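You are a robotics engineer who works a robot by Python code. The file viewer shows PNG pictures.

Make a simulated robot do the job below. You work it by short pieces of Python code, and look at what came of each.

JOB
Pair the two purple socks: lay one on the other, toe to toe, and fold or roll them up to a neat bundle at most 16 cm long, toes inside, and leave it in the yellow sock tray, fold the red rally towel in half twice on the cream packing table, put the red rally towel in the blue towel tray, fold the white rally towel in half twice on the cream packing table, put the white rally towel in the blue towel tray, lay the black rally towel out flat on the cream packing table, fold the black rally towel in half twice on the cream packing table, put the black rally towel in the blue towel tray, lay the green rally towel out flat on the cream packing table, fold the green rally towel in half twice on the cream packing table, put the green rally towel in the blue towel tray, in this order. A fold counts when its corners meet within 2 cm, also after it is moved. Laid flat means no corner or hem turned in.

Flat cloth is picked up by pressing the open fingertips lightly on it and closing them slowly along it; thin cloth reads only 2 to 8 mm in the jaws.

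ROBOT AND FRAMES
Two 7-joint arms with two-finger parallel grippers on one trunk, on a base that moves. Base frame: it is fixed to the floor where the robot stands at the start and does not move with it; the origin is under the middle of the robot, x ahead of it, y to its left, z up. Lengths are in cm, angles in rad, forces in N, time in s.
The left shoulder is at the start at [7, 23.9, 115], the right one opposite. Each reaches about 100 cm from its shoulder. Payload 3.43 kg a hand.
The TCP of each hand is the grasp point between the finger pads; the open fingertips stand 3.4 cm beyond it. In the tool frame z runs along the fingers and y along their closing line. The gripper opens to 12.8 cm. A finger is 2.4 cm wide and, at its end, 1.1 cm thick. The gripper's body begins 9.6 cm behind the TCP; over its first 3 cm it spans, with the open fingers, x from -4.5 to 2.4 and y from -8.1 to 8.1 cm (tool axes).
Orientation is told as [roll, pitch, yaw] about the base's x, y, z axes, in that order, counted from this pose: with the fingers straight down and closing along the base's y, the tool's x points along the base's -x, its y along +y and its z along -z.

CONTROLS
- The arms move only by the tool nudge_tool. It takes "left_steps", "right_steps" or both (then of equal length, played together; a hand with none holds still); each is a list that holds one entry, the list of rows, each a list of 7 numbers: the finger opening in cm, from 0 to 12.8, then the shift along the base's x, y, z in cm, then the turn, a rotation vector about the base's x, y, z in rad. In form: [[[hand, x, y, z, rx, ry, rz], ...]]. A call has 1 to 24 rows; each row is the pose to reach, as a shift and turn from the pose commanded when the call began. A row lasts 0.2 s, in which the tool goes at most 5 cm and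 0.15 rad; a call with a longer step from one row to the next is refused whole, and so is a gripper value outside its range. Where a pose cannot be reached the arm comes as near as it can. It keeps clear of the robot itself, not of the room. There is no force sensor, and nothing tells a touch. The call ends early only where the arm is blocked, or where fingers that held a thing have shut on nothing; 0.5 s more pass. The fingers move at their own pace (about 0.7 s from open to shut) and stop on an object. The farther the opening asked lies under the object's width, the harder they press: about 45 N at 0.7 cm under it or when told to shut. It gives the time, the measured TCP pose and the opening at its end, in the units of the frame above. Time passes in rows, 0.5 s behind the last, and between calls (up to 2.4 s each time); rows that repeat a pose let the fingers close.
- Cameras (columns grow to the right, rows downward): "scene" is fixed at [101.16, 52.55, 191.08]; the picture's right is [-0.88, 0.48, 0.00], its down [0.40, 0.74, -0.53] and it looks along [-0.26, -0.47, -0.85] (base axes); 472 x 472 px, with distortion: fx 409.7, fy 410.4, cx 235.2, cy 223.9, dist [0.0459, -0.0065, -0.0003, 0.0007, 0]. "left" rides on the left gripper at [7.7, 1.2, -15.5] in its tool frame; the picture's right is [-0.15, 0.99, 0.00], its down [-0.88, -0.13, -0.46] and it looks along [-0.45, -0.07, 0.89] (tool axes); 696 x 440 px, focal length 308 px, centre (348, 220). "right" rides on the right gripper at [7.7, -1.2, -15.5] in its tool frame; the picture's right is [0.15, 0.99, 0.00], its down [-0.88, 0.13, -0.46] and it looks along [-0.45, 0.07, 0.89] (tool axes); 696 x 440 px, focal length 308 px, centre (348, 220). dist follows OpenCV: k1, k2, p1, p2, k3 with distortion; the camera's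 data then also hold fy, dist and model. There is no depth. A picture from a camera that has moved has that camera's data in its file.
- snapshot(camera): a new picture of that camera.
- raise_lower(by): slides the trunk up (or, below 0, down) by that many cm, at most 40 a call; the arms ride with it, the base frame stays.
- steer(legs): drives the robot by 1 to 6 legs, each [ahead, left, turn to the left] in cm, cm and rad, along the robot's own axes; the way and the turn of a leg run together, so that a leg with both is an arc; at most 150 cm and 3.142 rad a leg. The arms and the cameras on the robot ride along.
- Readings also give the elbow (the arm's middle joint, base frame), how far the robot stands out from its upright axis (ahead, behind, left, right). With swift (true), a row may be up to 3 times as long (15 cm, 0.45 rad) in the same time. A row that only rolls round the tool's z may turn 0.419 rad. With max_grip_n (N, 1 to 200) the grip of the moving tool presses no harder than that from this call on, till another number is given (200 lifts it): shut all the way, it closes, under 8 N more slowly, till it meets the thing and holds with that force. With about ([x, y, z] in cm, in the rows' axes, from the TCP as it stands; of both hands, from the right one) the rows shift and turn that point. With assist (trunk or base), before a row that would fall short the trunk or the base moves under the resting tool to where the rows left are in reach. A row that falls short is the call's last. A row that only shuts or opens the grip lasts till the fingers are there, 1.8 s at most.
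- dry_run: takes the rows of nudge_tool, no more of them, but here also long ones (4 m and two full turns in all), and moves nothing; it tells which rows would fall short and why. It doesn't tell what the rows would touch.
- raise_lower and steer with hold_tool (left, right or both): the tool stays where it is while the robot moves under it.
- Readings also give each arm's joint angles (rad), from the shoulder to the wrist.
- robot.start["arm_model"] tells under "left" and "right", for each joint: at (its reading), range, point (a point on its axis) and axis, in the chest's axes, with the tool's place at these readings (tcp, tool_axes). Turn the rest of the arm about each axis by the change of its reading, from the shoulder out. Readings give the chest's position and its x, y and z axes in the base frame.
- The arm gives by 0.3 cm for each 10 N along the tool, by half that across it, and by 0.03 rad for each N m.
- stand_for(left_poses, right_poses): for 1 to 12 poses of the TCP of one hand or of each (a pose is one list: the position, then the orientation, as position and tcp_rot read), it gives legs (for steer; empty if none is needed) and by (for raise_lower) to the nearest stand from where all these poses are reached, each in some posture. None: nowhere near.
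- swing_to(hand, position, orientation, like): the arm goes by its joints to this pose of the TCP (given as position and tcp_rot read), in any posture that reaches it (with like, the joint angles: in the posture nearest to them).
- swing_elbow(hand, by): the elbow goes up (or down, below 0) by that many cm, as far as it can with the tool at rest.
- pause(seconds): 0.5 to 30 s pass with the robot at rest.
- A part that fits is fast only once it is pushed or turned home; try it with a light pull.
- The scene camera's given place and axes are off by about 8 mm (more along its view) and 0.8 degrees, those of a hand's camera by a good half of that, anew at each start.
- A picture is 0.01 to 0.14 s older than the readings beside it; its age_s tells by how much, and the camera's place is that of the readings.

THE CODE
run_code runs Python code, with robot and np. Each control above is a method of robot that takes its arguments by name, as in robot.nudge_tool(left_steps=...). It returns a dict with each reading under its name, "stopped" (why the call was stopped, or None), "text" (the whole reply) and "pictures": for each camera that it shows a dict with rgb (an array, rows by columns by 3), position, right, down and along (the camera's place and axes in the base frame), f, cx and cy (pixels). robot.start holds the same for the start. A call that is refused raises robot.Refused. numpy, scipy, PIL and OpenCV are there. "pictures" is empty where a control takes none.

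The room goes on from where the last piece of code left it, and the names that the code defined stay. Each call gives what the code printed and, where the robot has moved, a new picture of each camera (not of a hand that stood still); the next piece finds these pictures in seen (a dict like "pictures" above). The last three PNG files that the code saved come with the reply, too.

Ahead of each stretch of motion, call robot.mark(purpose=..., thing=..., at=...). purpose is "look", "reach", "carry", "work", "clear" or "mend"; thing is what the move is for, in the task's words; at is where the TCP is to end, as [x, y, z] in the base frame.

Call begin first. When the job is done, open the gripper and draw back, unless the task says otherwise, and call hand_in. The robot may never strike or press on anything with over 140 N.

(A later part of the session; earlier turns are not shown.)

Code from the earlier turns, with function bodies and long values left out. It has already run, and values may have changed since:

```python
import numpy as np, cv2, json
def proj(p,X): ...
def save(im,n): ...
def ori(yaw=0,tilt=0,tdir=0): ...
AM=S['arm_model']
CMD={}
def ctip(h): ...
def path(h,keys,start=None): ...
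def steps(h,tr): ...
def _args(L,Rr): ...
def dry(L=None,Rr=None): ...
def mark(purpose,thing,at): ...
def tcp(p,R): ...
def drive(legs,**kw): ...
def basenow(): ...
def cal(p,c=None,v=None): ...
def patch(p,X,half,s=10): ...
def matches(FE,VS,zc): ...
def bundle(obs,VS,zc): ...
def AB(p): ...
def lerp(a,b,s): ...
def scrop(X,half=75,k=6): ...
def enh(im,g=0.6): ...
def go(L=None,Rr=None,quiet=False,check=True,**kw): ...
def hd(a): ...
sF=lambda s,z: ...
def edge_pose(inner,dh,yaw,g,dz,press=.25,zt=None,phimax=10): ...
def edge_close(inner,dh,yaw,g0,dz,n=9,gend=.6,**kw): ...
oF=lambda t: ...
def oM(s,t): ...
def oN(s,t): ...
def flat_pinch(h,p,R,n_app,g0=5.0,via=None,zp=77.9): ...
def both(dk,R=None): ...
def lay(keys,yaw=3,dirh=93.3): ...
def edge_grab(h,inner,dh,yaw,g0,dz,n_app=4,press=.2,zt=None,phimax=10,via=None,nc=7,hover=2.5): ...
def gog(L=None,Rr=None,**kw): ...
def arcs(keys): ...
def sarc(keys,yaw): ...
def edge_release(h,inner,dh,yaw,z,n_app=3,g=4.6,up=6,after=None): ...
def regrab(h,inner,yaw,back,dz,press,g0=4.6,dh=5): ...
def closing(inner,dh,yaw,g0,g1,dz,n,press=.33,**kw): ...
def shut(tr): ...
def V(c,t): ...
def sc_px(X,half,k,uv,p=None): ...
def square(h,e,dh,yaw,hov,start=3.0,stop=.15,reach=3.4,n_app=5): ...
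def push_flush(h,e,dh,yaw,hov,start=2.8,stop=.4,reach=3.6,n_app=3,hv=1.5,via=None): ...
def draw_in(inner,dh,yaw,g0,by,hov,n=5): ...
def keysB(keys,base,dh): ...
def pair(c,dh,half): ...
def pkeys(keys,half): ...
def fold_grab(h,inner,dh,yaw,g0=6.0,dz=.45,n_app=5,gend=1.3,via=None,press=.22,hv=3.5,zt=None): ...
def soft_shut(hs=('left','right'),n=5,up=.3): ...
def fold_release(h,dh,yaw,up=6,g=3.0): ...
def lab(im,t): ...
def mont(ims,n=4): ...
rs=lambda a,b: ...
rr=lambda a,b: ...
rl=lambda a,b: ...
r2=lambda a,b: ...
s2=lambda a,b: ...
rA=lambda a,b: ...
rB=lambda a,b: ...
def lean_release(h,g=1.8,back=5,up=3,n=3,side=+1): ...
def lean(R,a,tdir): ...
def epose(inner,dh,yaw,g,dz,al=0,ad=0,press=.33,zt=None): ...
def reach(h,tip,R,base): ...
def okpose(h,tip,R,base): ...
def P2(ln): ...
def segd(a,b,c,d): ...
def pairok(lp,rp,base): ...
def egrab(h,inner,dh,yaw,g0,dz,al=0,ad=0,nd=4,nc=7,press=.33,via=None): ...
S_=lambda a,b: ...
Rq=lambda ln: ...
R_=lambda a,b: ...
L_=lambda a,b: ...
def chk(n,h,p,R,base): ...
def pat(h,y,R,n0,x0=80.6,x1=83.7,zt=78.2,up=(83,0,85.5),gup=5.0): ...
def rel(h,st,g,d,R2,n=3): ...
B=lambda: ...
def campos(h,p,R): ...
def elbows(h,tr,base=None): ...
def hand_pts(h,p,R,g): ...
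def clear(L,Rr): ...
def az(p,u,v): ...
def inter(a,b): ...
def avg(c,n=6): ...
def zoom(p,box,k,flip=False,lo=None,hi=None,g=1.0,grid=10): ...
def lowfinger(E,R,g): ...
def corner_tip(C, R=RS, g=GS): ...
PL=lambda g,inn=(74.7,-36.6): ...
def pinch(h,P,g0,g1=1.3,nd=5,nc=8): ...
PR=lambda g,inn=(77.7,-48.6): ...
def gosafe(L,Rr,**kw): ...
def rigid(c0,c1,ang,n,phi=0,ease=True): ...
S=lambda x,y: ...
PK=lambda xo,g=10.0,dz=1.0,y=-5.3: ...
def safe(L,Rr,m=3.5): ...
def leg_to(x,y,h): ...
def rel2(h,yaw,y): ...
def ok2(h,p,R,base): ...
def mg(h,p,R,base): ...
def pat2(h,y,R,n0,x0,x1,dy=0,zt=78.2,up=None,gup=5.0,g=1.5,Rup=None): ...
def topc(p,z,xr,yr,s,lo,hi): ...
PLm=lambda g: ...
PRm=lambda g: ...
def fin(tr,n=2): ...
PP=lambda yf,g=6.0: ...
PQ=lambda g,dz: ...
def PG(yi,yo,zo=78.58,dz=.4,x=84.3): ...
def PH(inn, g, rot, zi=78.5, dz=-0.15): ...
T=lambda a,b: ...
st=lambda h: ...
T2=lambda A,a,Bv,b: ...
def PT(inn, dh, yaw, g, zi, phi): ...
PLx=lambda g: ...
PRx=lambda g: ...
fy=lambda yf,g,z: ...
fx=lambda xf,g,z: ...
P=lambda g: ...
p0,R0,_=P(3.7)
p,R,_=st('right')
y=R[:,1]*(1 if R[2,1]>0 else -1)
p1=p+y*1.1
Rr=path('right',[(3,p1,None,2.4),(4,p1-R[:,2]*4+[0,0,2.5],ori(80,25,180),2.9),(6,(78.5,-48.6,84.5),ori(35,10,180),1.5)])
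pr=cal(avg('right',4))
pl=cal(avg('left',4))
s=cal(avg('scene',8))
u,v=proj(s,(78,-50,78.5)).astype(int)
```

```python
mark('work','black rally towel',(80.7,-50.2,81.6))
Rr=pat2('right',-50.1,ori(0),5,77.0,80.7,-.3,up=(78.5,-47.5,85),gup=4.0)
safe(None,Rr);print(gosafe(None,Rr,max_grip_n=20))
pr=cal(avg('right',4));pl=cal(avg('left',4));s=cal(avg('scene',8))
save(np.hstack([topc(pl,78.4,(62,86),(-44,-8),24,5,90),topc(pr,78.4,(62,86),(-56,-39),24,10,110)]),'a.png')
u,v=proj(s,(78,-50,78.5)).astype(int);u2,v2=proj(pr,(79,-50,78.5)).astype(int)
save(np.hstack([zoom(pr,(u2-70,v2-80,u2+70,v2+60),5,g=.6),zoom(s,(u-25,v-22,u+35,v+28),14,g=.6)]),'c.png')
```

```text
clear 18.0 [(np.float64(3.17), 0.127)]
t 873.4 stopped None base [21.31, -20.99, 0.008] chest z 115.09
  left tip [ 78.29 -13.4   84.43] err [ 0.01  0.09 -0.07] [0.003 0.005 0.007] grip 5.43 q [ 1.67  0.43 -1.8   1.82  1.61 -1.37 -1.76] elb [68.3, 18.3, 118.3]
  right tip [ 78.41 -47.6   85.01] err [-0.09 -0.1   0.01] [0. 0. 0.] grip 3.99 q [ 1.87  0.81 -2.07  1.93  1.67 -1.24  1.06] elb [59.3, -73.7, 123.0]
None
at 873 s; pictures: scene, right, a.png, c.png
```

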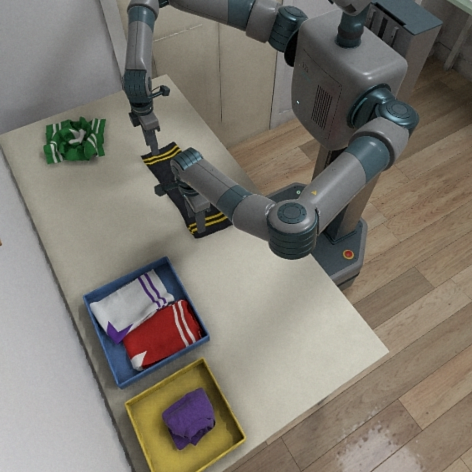

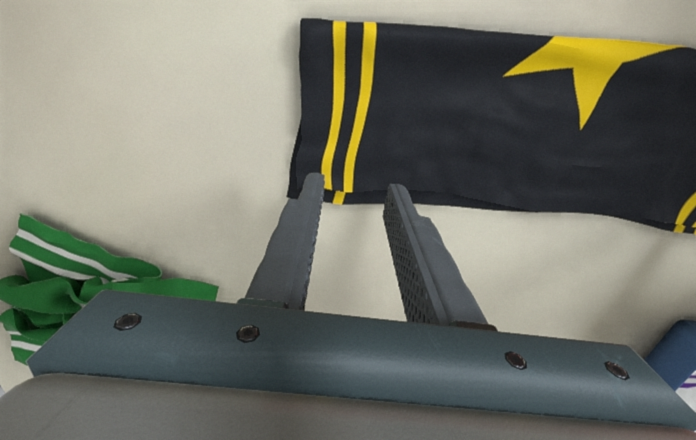

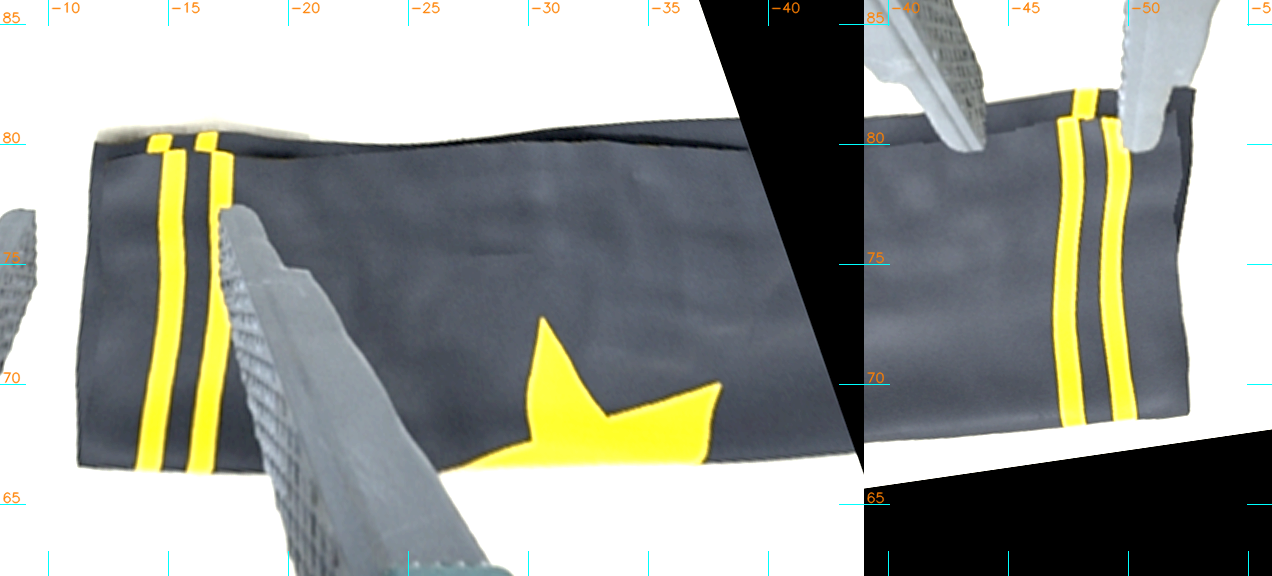

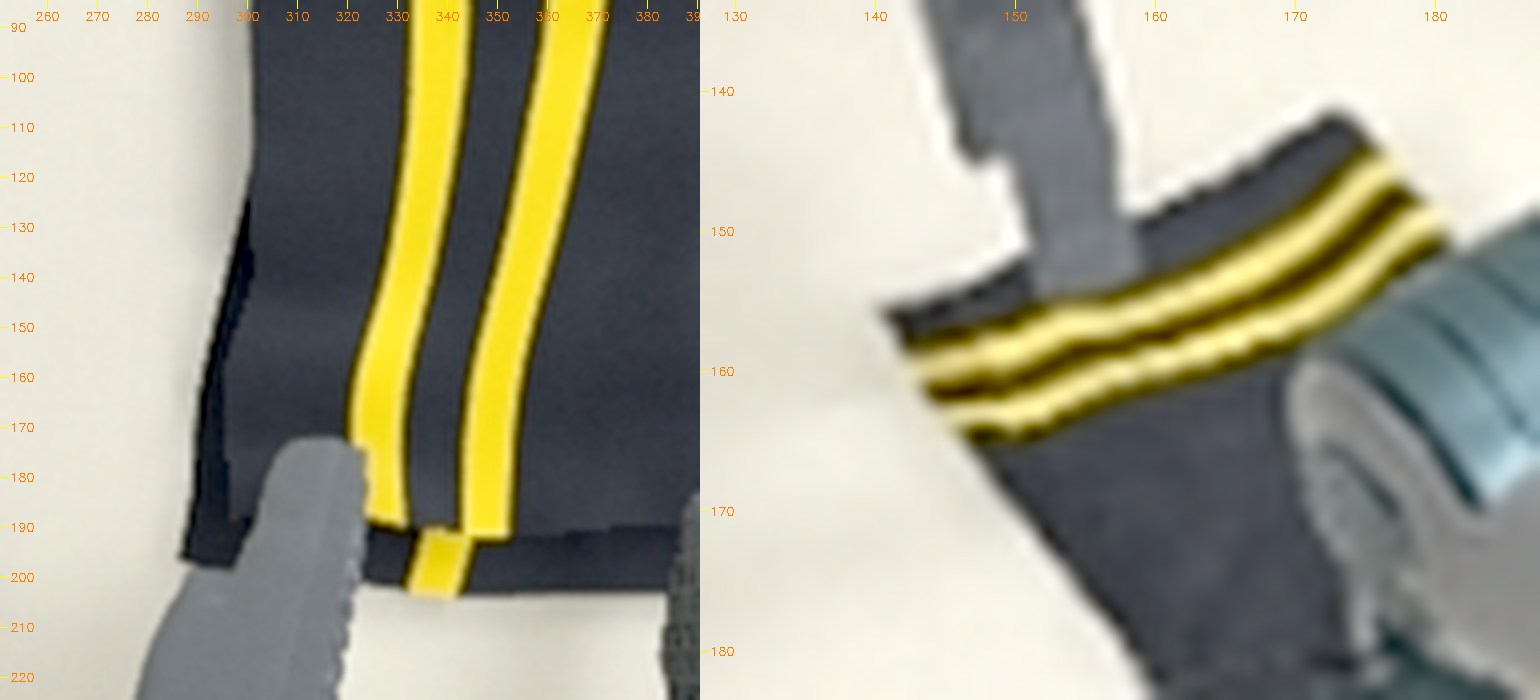

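```python
mark('reach','black rally towel',(78.2,-15.2,81.3))
AL=10;G0=5.4
IL,IR=(77.6,-15.5),(68.8,-14.95)
pl_,Rl_,_=epose(IL,-90,-180,G0,.19,AL,180);pr_,Rr_,_=epose(IR,-90,0,G0,.19,AL,0)
L=egrab('left',IL,-90,-180,G0,.19,AL,180,via=[(12,pl_+[0,0,3.5],Rl_,G0)])
Rr=egrab('right',IR,-90,0,G0,.19,AL,0,via=[(5,(70,-32,85.5),lean(ori(0),AL,0),G0),(7,pr_+[0,0,3.5],Rr_,G0)])
safe(L,Rr,2.5);print(gosafe(L,Rr,max_grip_n=20))
pr=cal(avg('right',3));pl=cal(avg('left',3))
save(np.hstack([zoom(pl,(270,110,440,250),4,g=.6),zoom(pr,(270,110,440,250),4,g=.6)]),'a.png')
```

```text
clear 3.1 [(np.float64(1.04), 0.032), (np.float64(4.03), 0.035)]
t 881.6 stopped None base [21.31, -21.0, 0.008] chest z 115.11
  left tip [ 77.59 -15.13  78.4 ] err [-0.01  0.07  0.14] [-0.001  0.     0.004] grip 0.3 q [ 1.51  0.42 -1.75  1.67  1.7  -1.32 -1.92] elb [68.4, 18.1, 112.0]
  right tip [ 68.76 -14.62  78.35] err [-0.04  0.01  0.09] [ 0.005 -0.     0.001] grip 0.93 q [ 1.72 -0.01 -2.01  1.94  1.42 -1.27  1.98] elb [71.1, -41.2, 119.99]
None
at 882 s; pictures: scene, right, left, a.png
```

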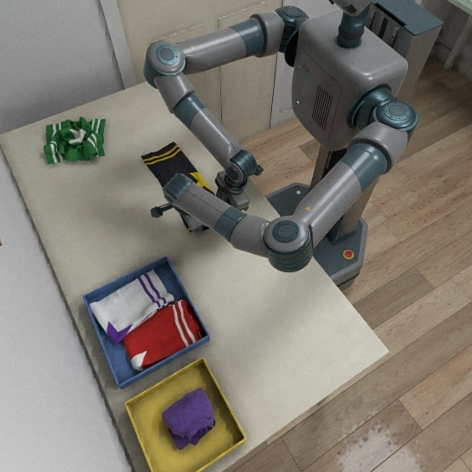

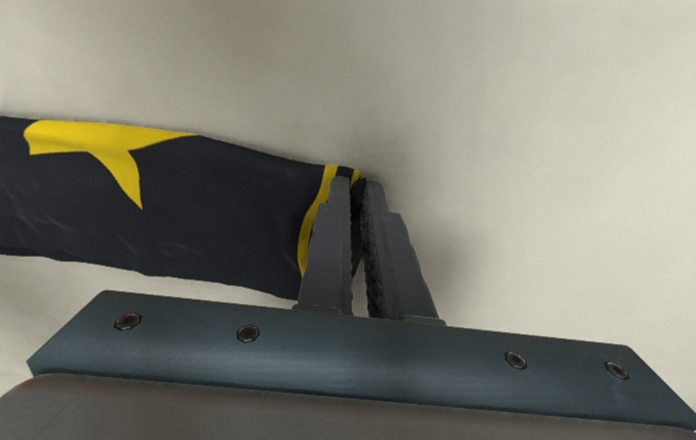

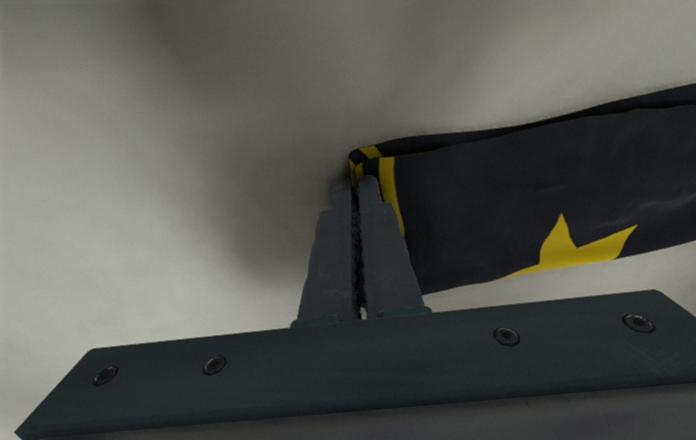

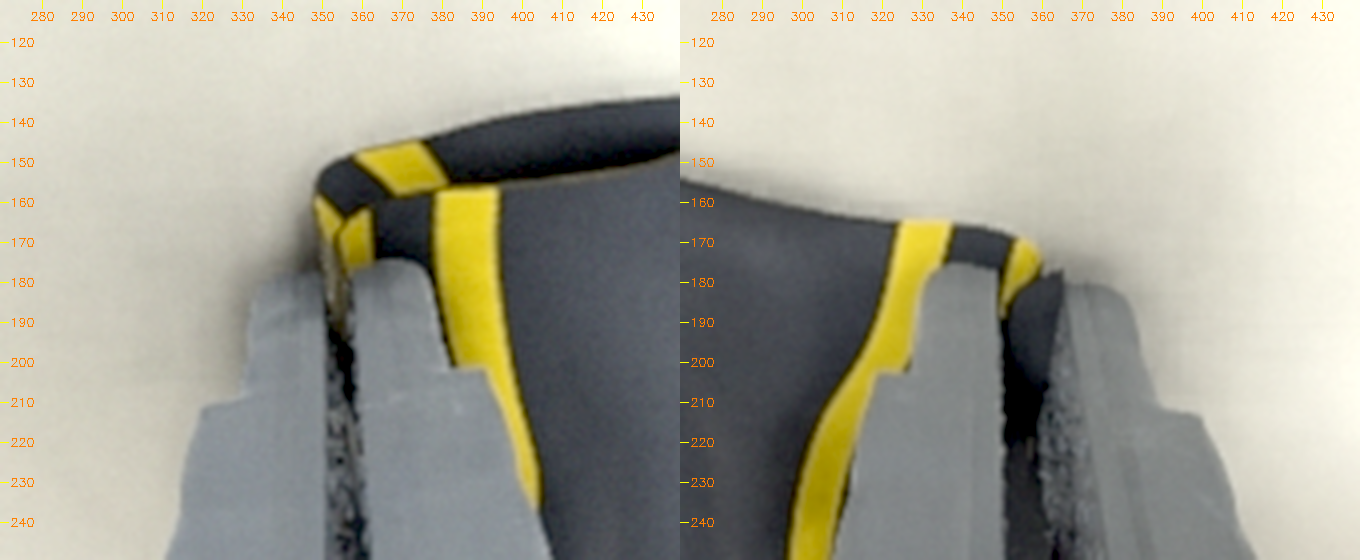

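```python
r=robot.snapshot(camera='right');print({k:r[k] for k in r if 'grip' in k or k=='t'})
pr=cal(avg('right',8));pl=cal(avg('left',8));s=cal(avg('scene',8))
save(zoom(pr,(290,150,410,320),7,g=.55,lo=5,hi=130),'a.png')
save(zoom(pl,(320,135,450,330),6,g=.55,lo=3,hi=110),'b.png')
u,v=proj(s,(72,-14,79)).astype(int)
save(zoom(s,(u-35,v-30,u+35,v+30),12,g=.6),'c.png')
```

```text
{}
at 882 s; pictures: a.png, b.png, c.png
```

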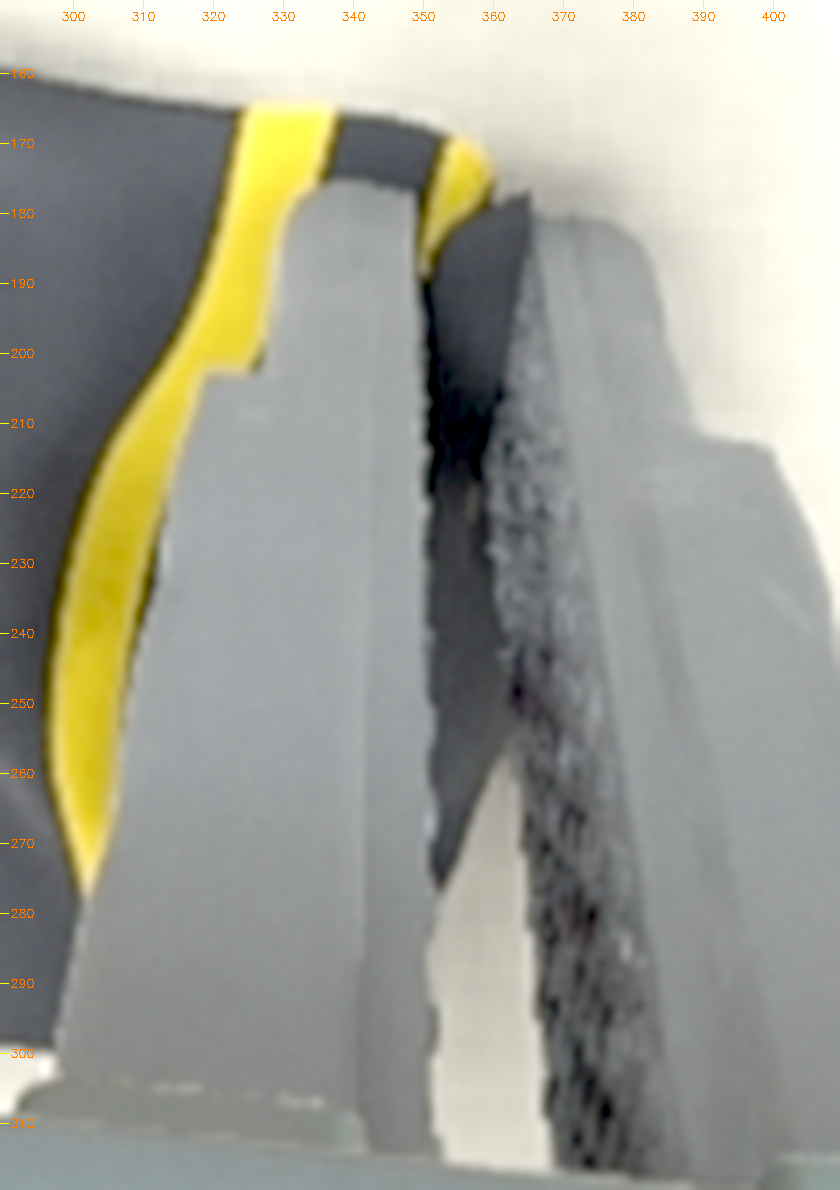

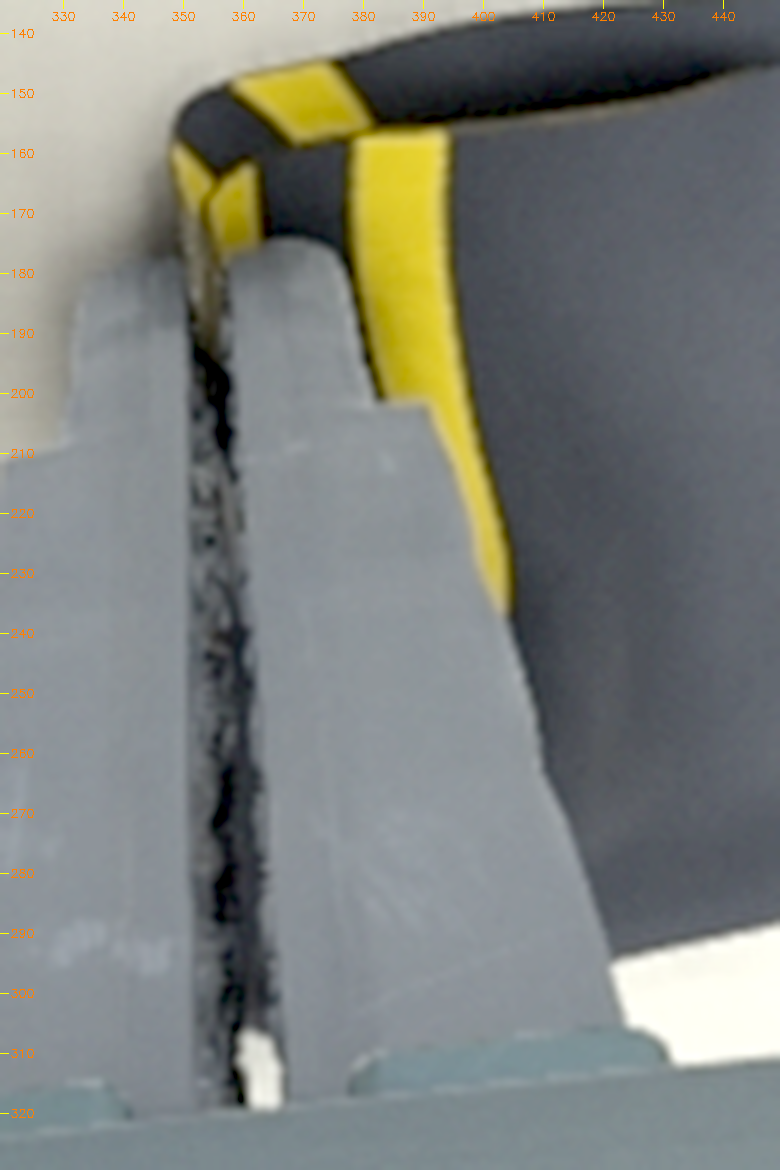

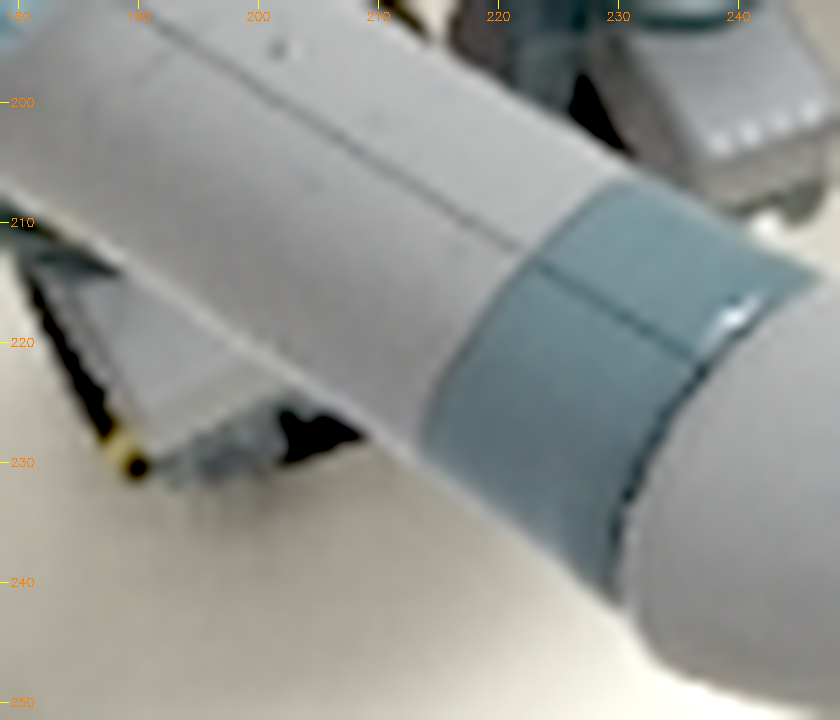

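```python
mark('mend','black rally towel',(68.2,-12.6,81.4))
Rr=[epose(IR,-90,0,g,.19,AL,0) for g in (1.2,2.0,2.9,3.8,4.7,5.4)]
safe(None,Rr,2.5);print(gosafe(None,Rr,max_grip_n=20))
pr=cal(avg('right',6))
save(zoom(pr,(270,130,450,320),6,g=.55,lo=5,hi=130),'a.png')
save(topc(pr,78.4,(64,82),(-22,-8),45,10,110),'b.png')
```

```text
clear 4.2 [(np.float64(0.43), 0.029)]
t 883.3 stopped None base [21.31, -21.0, 0.008] chest z 115.12
  left tip [ 77.56 -15.29  78.41] err [-0.04 -0.09  0.15] [-0.001  0.     0.004] grip 0.3 q [ 1.51  0.42 -1.75  1.66  1.7  -1.32 -1.92] elb [68.4, 18.0, 112.0]
  right tip [ 68.74 -12.65  78.28] err [-0.05 -0.4   0.36] [-0.001  0.004  0.002] grip 5.25 q [ 1.7   0.   -1.99  1.94  1.38 -1.23  1.98] elb [71.2, -41.6, 119.2]
None
at 883 s; pictures: scene, right, a.png, b.png
```

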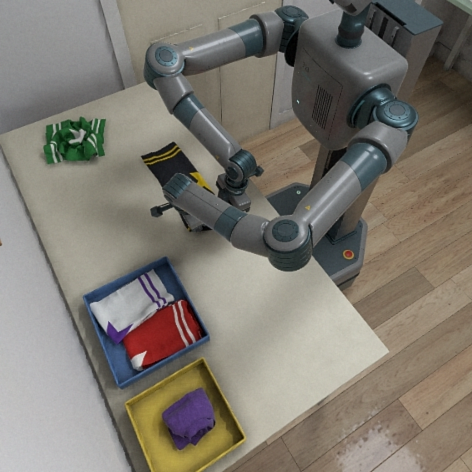

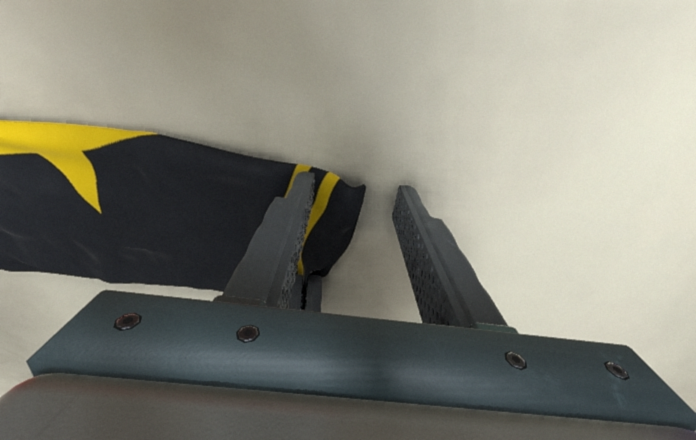

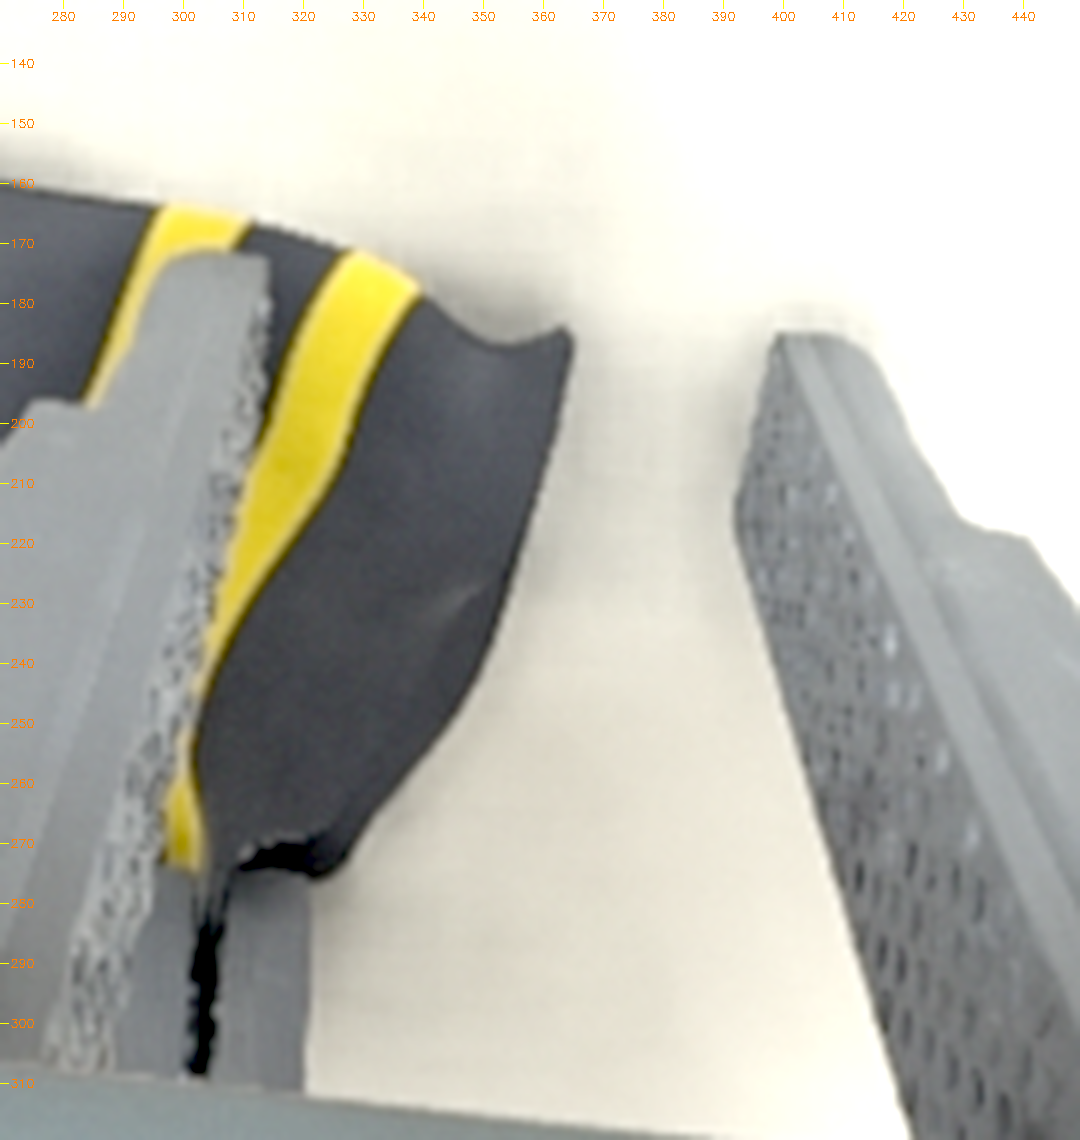

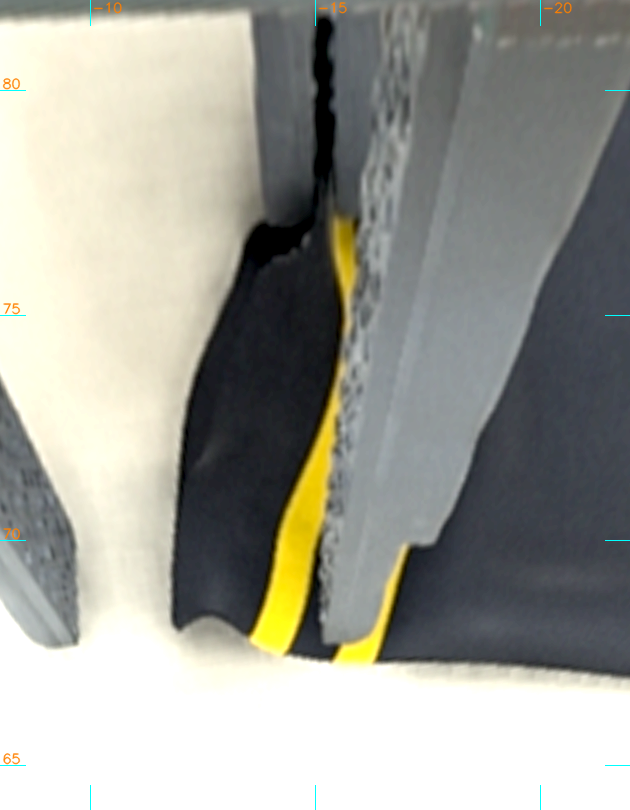

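```python
mark('mend','black rally towel',(68.4,-13.4,81.7))
IR=(69.0,-13.8);G1=4.2
pr_,Rr_,_=epose(IR,-90,0,G1,.19,AL,0)
p0=ctip('right')
Rr=egrab('right',IR,-90,0,G1,.19,AL,0,nd=3,nc=7,via=[(3,p0+[.1,.3,2.3],None,4.8),(2,pr_+[0,0,2.3],Rr_,G1)])
pL=ctip('left')
L=path('left',[(7,None,None,None),(3,pL+[-.15,.2,1.5],None,None),(len(Rr)-10,None,None,None)])
safe(L,Rr,2.5);print(gosafe(L,Rr,max_grip_n=20))
pr=cal(avg('right',6));pl=cal(avg('left',3))
save(np.hstack([zoom(pl,(270,110,440,300),4,g=.6),zoom(pr,(270,110,440,300),4,g=.55,lo=5,hi=130)]),'a.png')
```

```text
clear 4.3 [(np.float64(0.73), 0.0), (np.float64(1.14), 0.026)]
t 887.2 stopped None base [21.3, -21.01, 0.008] chest z 114.82
  left tip [ 77.42 -14.97  79.7 ] err [-0.03  0.03 -0.06] [0.001 0.001 0.003] grip 0.27 q [ 1.55  0.43 -1.77  1.69  1.73 -1.32 -1.92] elb [68.4, 18.3, 113.3]
  right tip [ 68.97 -13.58  78.32] err [-0.03 -0.09  0.06] [ 0.001 -0.     0.002] grip 0.18 q [ 1.72 -0.03 -2.    1.91  1.43 -1.29  1.97] elb [71.0, -40.3, 119.7]
None
at 887 s; pictures: scene, right, left, a.png
```

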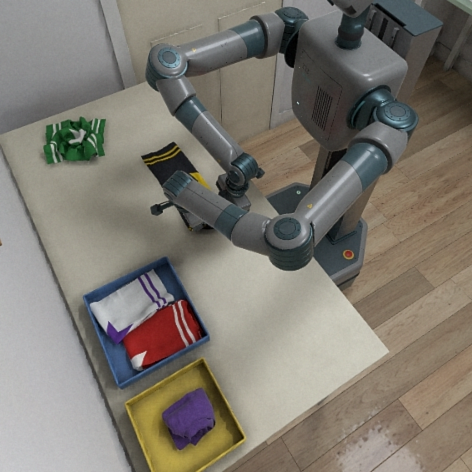

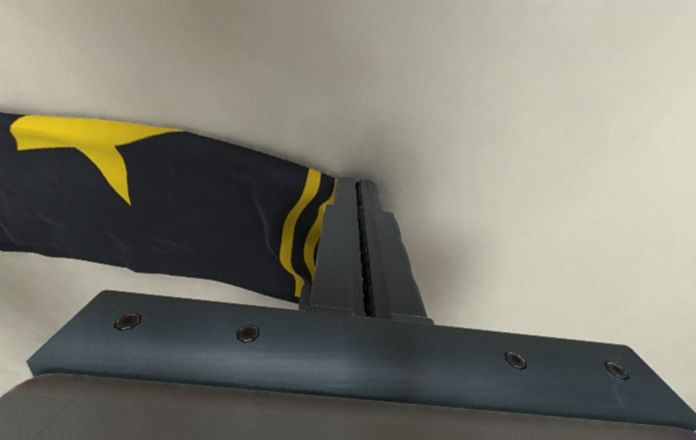

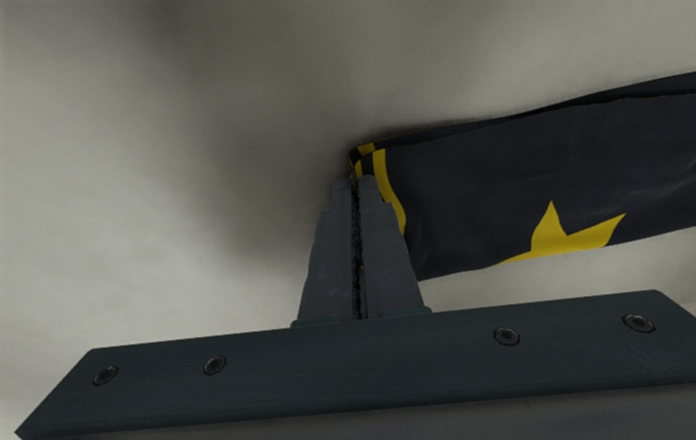

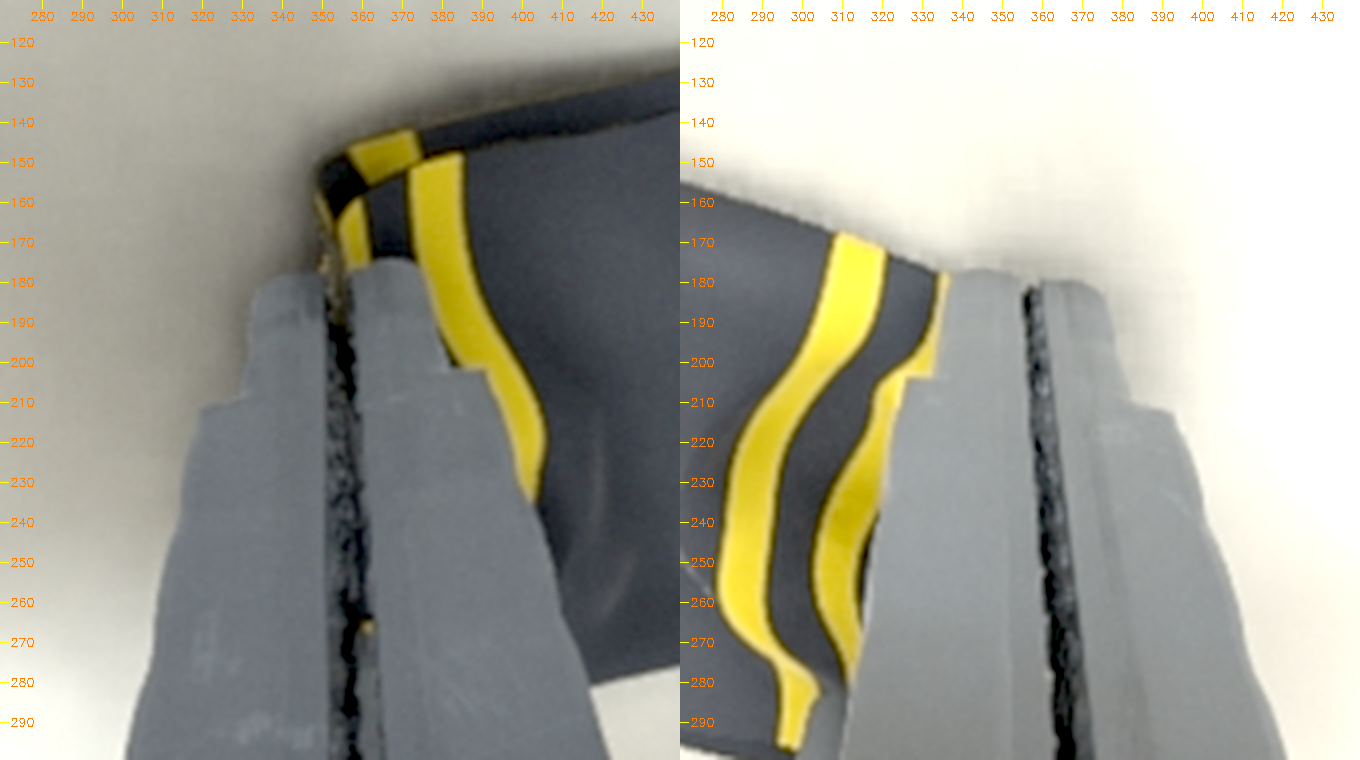

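```python
for b in [(23.3,-37.5,0.008,115),(23.3,-39,0.008,115)]:
    print(b,okpose('left',np.array((79.6,-47.75,80)),lean(ori(-180,27,90),13,180),b)[0].round(2))
    m,q,el=mg('right',(69.9,-50.5,80.9),lean(ori(0,27,90),10,0),b);print(round(m,2),el.round(1))
mark('work','black rally towel',(78,-22,92.6))
L=path('left',[(4,(77.45,-18.5,84.0),lean(ori(-180,0,90),11,180),None),(4,(77.5,-22.3,89.2),lean(ori(-180,4,90),12,180),None)])
Rr=path('right',[(4,(68.4,-17.4,84.0),lean(ori(0,0,90),10,0),None),(4,(68.0,-21.6,90.2),lean(ori(0,4,90),10,0),None)])
safe(L,Rr,2.5);print(gosafe(L,Rr,max_grip_n=20))
pr=cal(avg('right',4));pl=cal(avg('left',4))
save(np.hstack([zoom(pl,(270,110,440,300),4,g=.6),zoom(pr,(270,110,440,300),4,g=.55,lo=5,hi=130)]),'a.png')
```

```text
(23.3, -37.5, 0.008, 115) 0.03
0.17 [ 57.2 -94.5 113. ]
(23.3, -39, 0.008, 115) 0.08
0.17 [ 58.5 -94.9 112.8]
clear 4.4 [(np.float64(1.73), 0.028), (np.float64(1.96), 0.028)]
t 889.8 stopped None base [21.31, -20.99, 0.008] chest z 115.14
  left tip [ 77.51 -22.34  89.13] err [ 0.01 -0.05 -0.07] [0.005 0.002 0.006] grip 0.27 q [ 1.68  0.16 -1.72  1.49  1.87 -1.58 -1.84] elb [70.8, 7.2, 119.4]
  right tip [ 67.97 -21.77  90.21] err [-0.03 -0.16  0.01] [-0.004  0.001  0.001] grip 0.18 q [ 1.9   0.32 -1.87  2.23  1.51 -1.22  1.91] elb [68.3, -55.1, 127.7]
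None
at 890 s; pictures: scene, right, left, a.png
```

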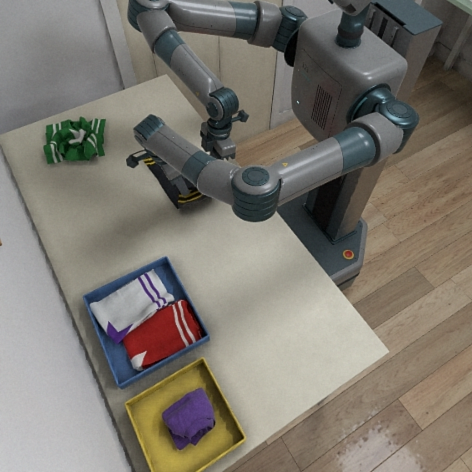

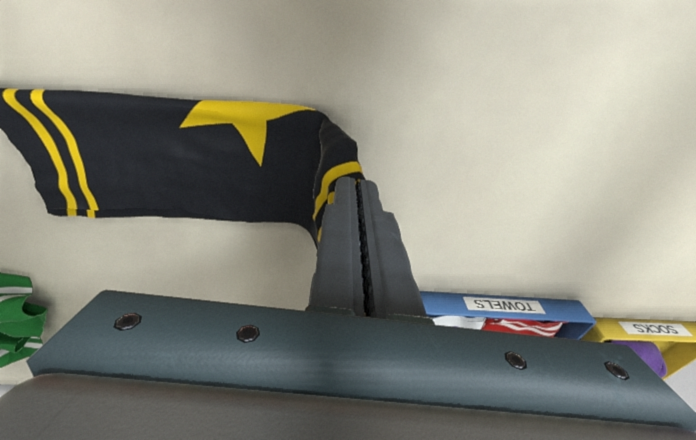

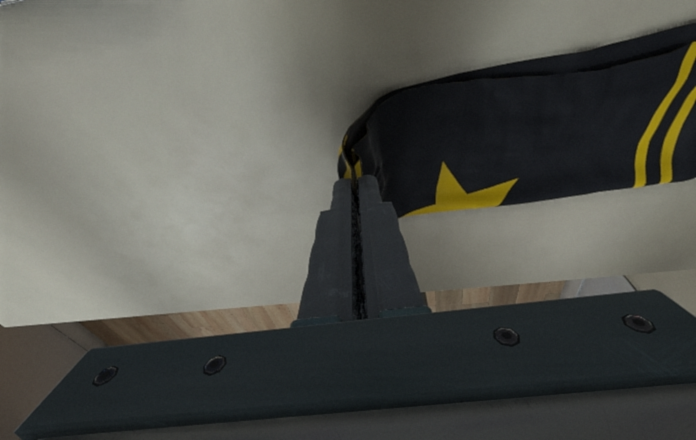

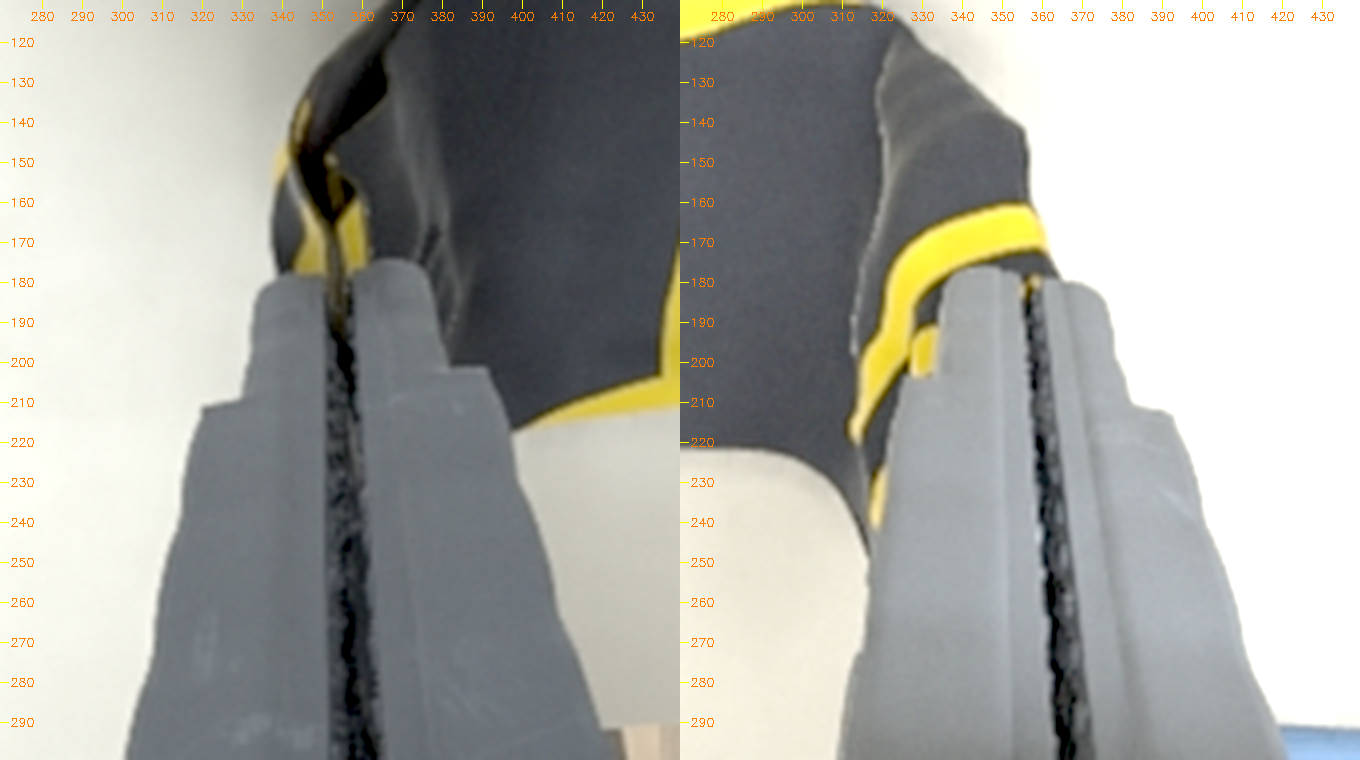

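```python
for b in [(23.5,-35,0.008,115),(23.5,-36.5,0.008,115),(24.5,-36,0.008,115)]:
    for ln,a in ((27,13),(22,11),(18,10)):
        mL=okpose('left',np.array((79.6,-47.75,80)),lean(ori(-180,ln,90),a,180),b)
        d=np.array([b[0]-21.3,b[1]+21,0])
        tr=path('right',[(4,(69.9,-44,87),lean(ori(0,ln*.6,90),10,0),None),(4,(69.9,-48.5,82.8),lean(ori(0,ln,90),10,0),None),(2,(69.9,-50.5,80.9),None,None)],start=(ctip('right')+d,CMD['right'][1],0))
        print(b,ln,a,round(mL[0],2),mL[1].round(2),elbows('right',tr,b)[::3])
print(AM['left']['range'])
```

```text
(23.5, -35, 0.008, 115) 27 13 -1.16 [ 1.37 -0.37 -1.59  0.8   1.41 -1.98 -2.02] [(-73, 126, 0.0), (-84, 122, 0.0), (-90, 118, 0.0), (-93, 116, 0.0)]
(23.5, -35, 0.008, 115) 22 11 0.04 [ 1.53 -0.36 -1.89  0.86  1.77 -1.74 -1.99] [(-73, 126, 0.0), (-83, 123, 0.0), (-89, 119, 0.0), (-92, 117, 0.0)]
(23.5, -35, 0.008, 115) 18 10 0.1 [ 1.54 -0.3  -1.86  0.96  1.77 -1.68 -1.93] [(-73, 127, 0.0), (-81, 123, 0.0), (-87, 120, 0.0), (-90, 117, 0.0)]
(23.5, -36.5, 0.008, 115) 27 13 -0.11 [ 1.38 -0.37 -1.62  0.78  1.43 -1.98 -2.04] [(-74, 126, 0.0), (-84, 122, 0.0), (-91, 118, 0.0), (-94, 116, 0.0)]
(23.5, -36.5, 0.008, 115) 22 11 0.09 [ 1.54 -0.32 -1.89  0.93  1.77 -1.73 -1.96] [(-74, 126, 0.0), (-82, 123, 0.0), (-89, 119, 0.0), (-92, 117, 0.0)]
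(23.5, -36.5, 0.008, 115) 18 10 0.15 [ 1.55 -0.26 -1.86  1.03  1.76 -1.67 -1.91] [(-74, 127, 0.0), (-81, 123, 0.0), (-87, 120, 0.0), (-90, 117, 0.0)]
(24.5, -36, 0.008, 115) 27 13 0.03 [ 1.38 -0.37 -1.63  0.81  1.45 -1.98 -2.01] [(-74, 126, 0.0), (-84, 122, 0.0), (-91, 118, 0.0), (-94, 116, 0.0)]
(24.5, -36, 0.008, 115) 22 11 0.08 [ 1.54 -0.32 -1.89  0.96  1.78 -1.73 -1.93] [(-73, 126, 0.0), (-82, 123, 0.0), (-89, 119, 0.0), (-92, 116, 0.0)]
(24.5, -36, 0.008, 115) 18 10 0.14 [ 1.55 -0.26 -1.86  1.06  1.77 -1.67 -1.88] [(-73, 127, 0.0), (-81, 123, 0.0), (-87, 120, 0.0), (-91, 117, 0.0)]
[[-1.15192, 2.96706], [-0.40143, 2.56563], [-2.56563, 2.56563], [0.03491, 2.51327], [-2.86234, 2.86234], [-2.00713, 2.00713], [-3.00197, 3.00197]]
at 890 s; pictures: none, as the robot has not moved
```

```python
mark('work','black rally towel',(80.4,-38,92.6))
drive([leg_to(23.6,-36.5,0.008)])
mark('work','black rally towel',(80.2,-46.8,85.4))
L=path('left',[(4,(79.6,-41.6,86),lean(ori(-180,14,90),11,180),None),(4,(79.6,-45.3,82.3),lean(ori(-180,21,90),11,180),None)])
Rr=path('right',[(4,(70.0,-42.8,87),lean(ori(0,10,90),10,0),None),(4,(69.9,-47.8,83.0),lean(ori(0,14,90),10,0),None)])
print(elbows('right',Rr)[::2])
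safe(L,Rr,2.5);print(gosafe(L,Rr,max_grip_n=20))
pr=cal(avg('right',6));pl=cal(avg('left',6))
save(np.hstack([topc(pl,78.4,(64,86),(-56,-28),28,5,90),topc(pr,78.4,(64,86),(-56,-28),28,10,110)]),'a.png')
save(np.hstack([zoom(pl,(270,110,470,260),4,g=.6),zoom(pr,(250,110,450,260),4,g=.6)]),'b.png')
```

```text
t 892.0 stopped None base [23.46, -36.28, 0.008] chest z 115.14
  left tip [ 79.72 -37.84  89.17] err [0. 0. 0.] [0. 0. 0.] grip 0.27 q [ 1.68  0.16 -1.72  1.49  1.87 -1.58 -1.84] elb [73.0, -8.3, 119.4]
  right tip [ 70.19 -37.16  90.17] err [0. 0. 0.] [0. 0. 0.] grip 0.18 q [ 1.9   0.32 -1.87  2.23  1.51 -1.22  1.91] elb [70.6, -70.6, 127.6]
[(-73, 127, 0.0), (-77, 125, 0.0), (-81, 123, 0.0), (-85, 121, 0.0)]
clear 5.1 [(np.float64(1.43), 0.043), (np.float64(1.72), 0.027)]
t 894.3 stopped None base [23.45, -36.27, 0.008] chest z 115.2
  left tip [ 79.62 -45.28  82.25] err [ 0.01  0.02 -0.05] [ 0.    -0.002  0.   ] grip 0.27 q [ 1.6  -0.22 -1.87  1.1   1.8  -1.72 -1.89] elb [71.7, -24.3, 115.4]
  right tip [ 69.92 -47.81  82.99] err [ 0.01 -0.02 -0.01] [ 0.002 -0.001  0.   ] grip 0.18 q [ 1.74  0.73 -2.    2.39  1.2  -1.04  1.73] elb [64.6, -86.4, 119.6]
None
at 894 s; pictures: scene, right, left, a.png, b.png
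```

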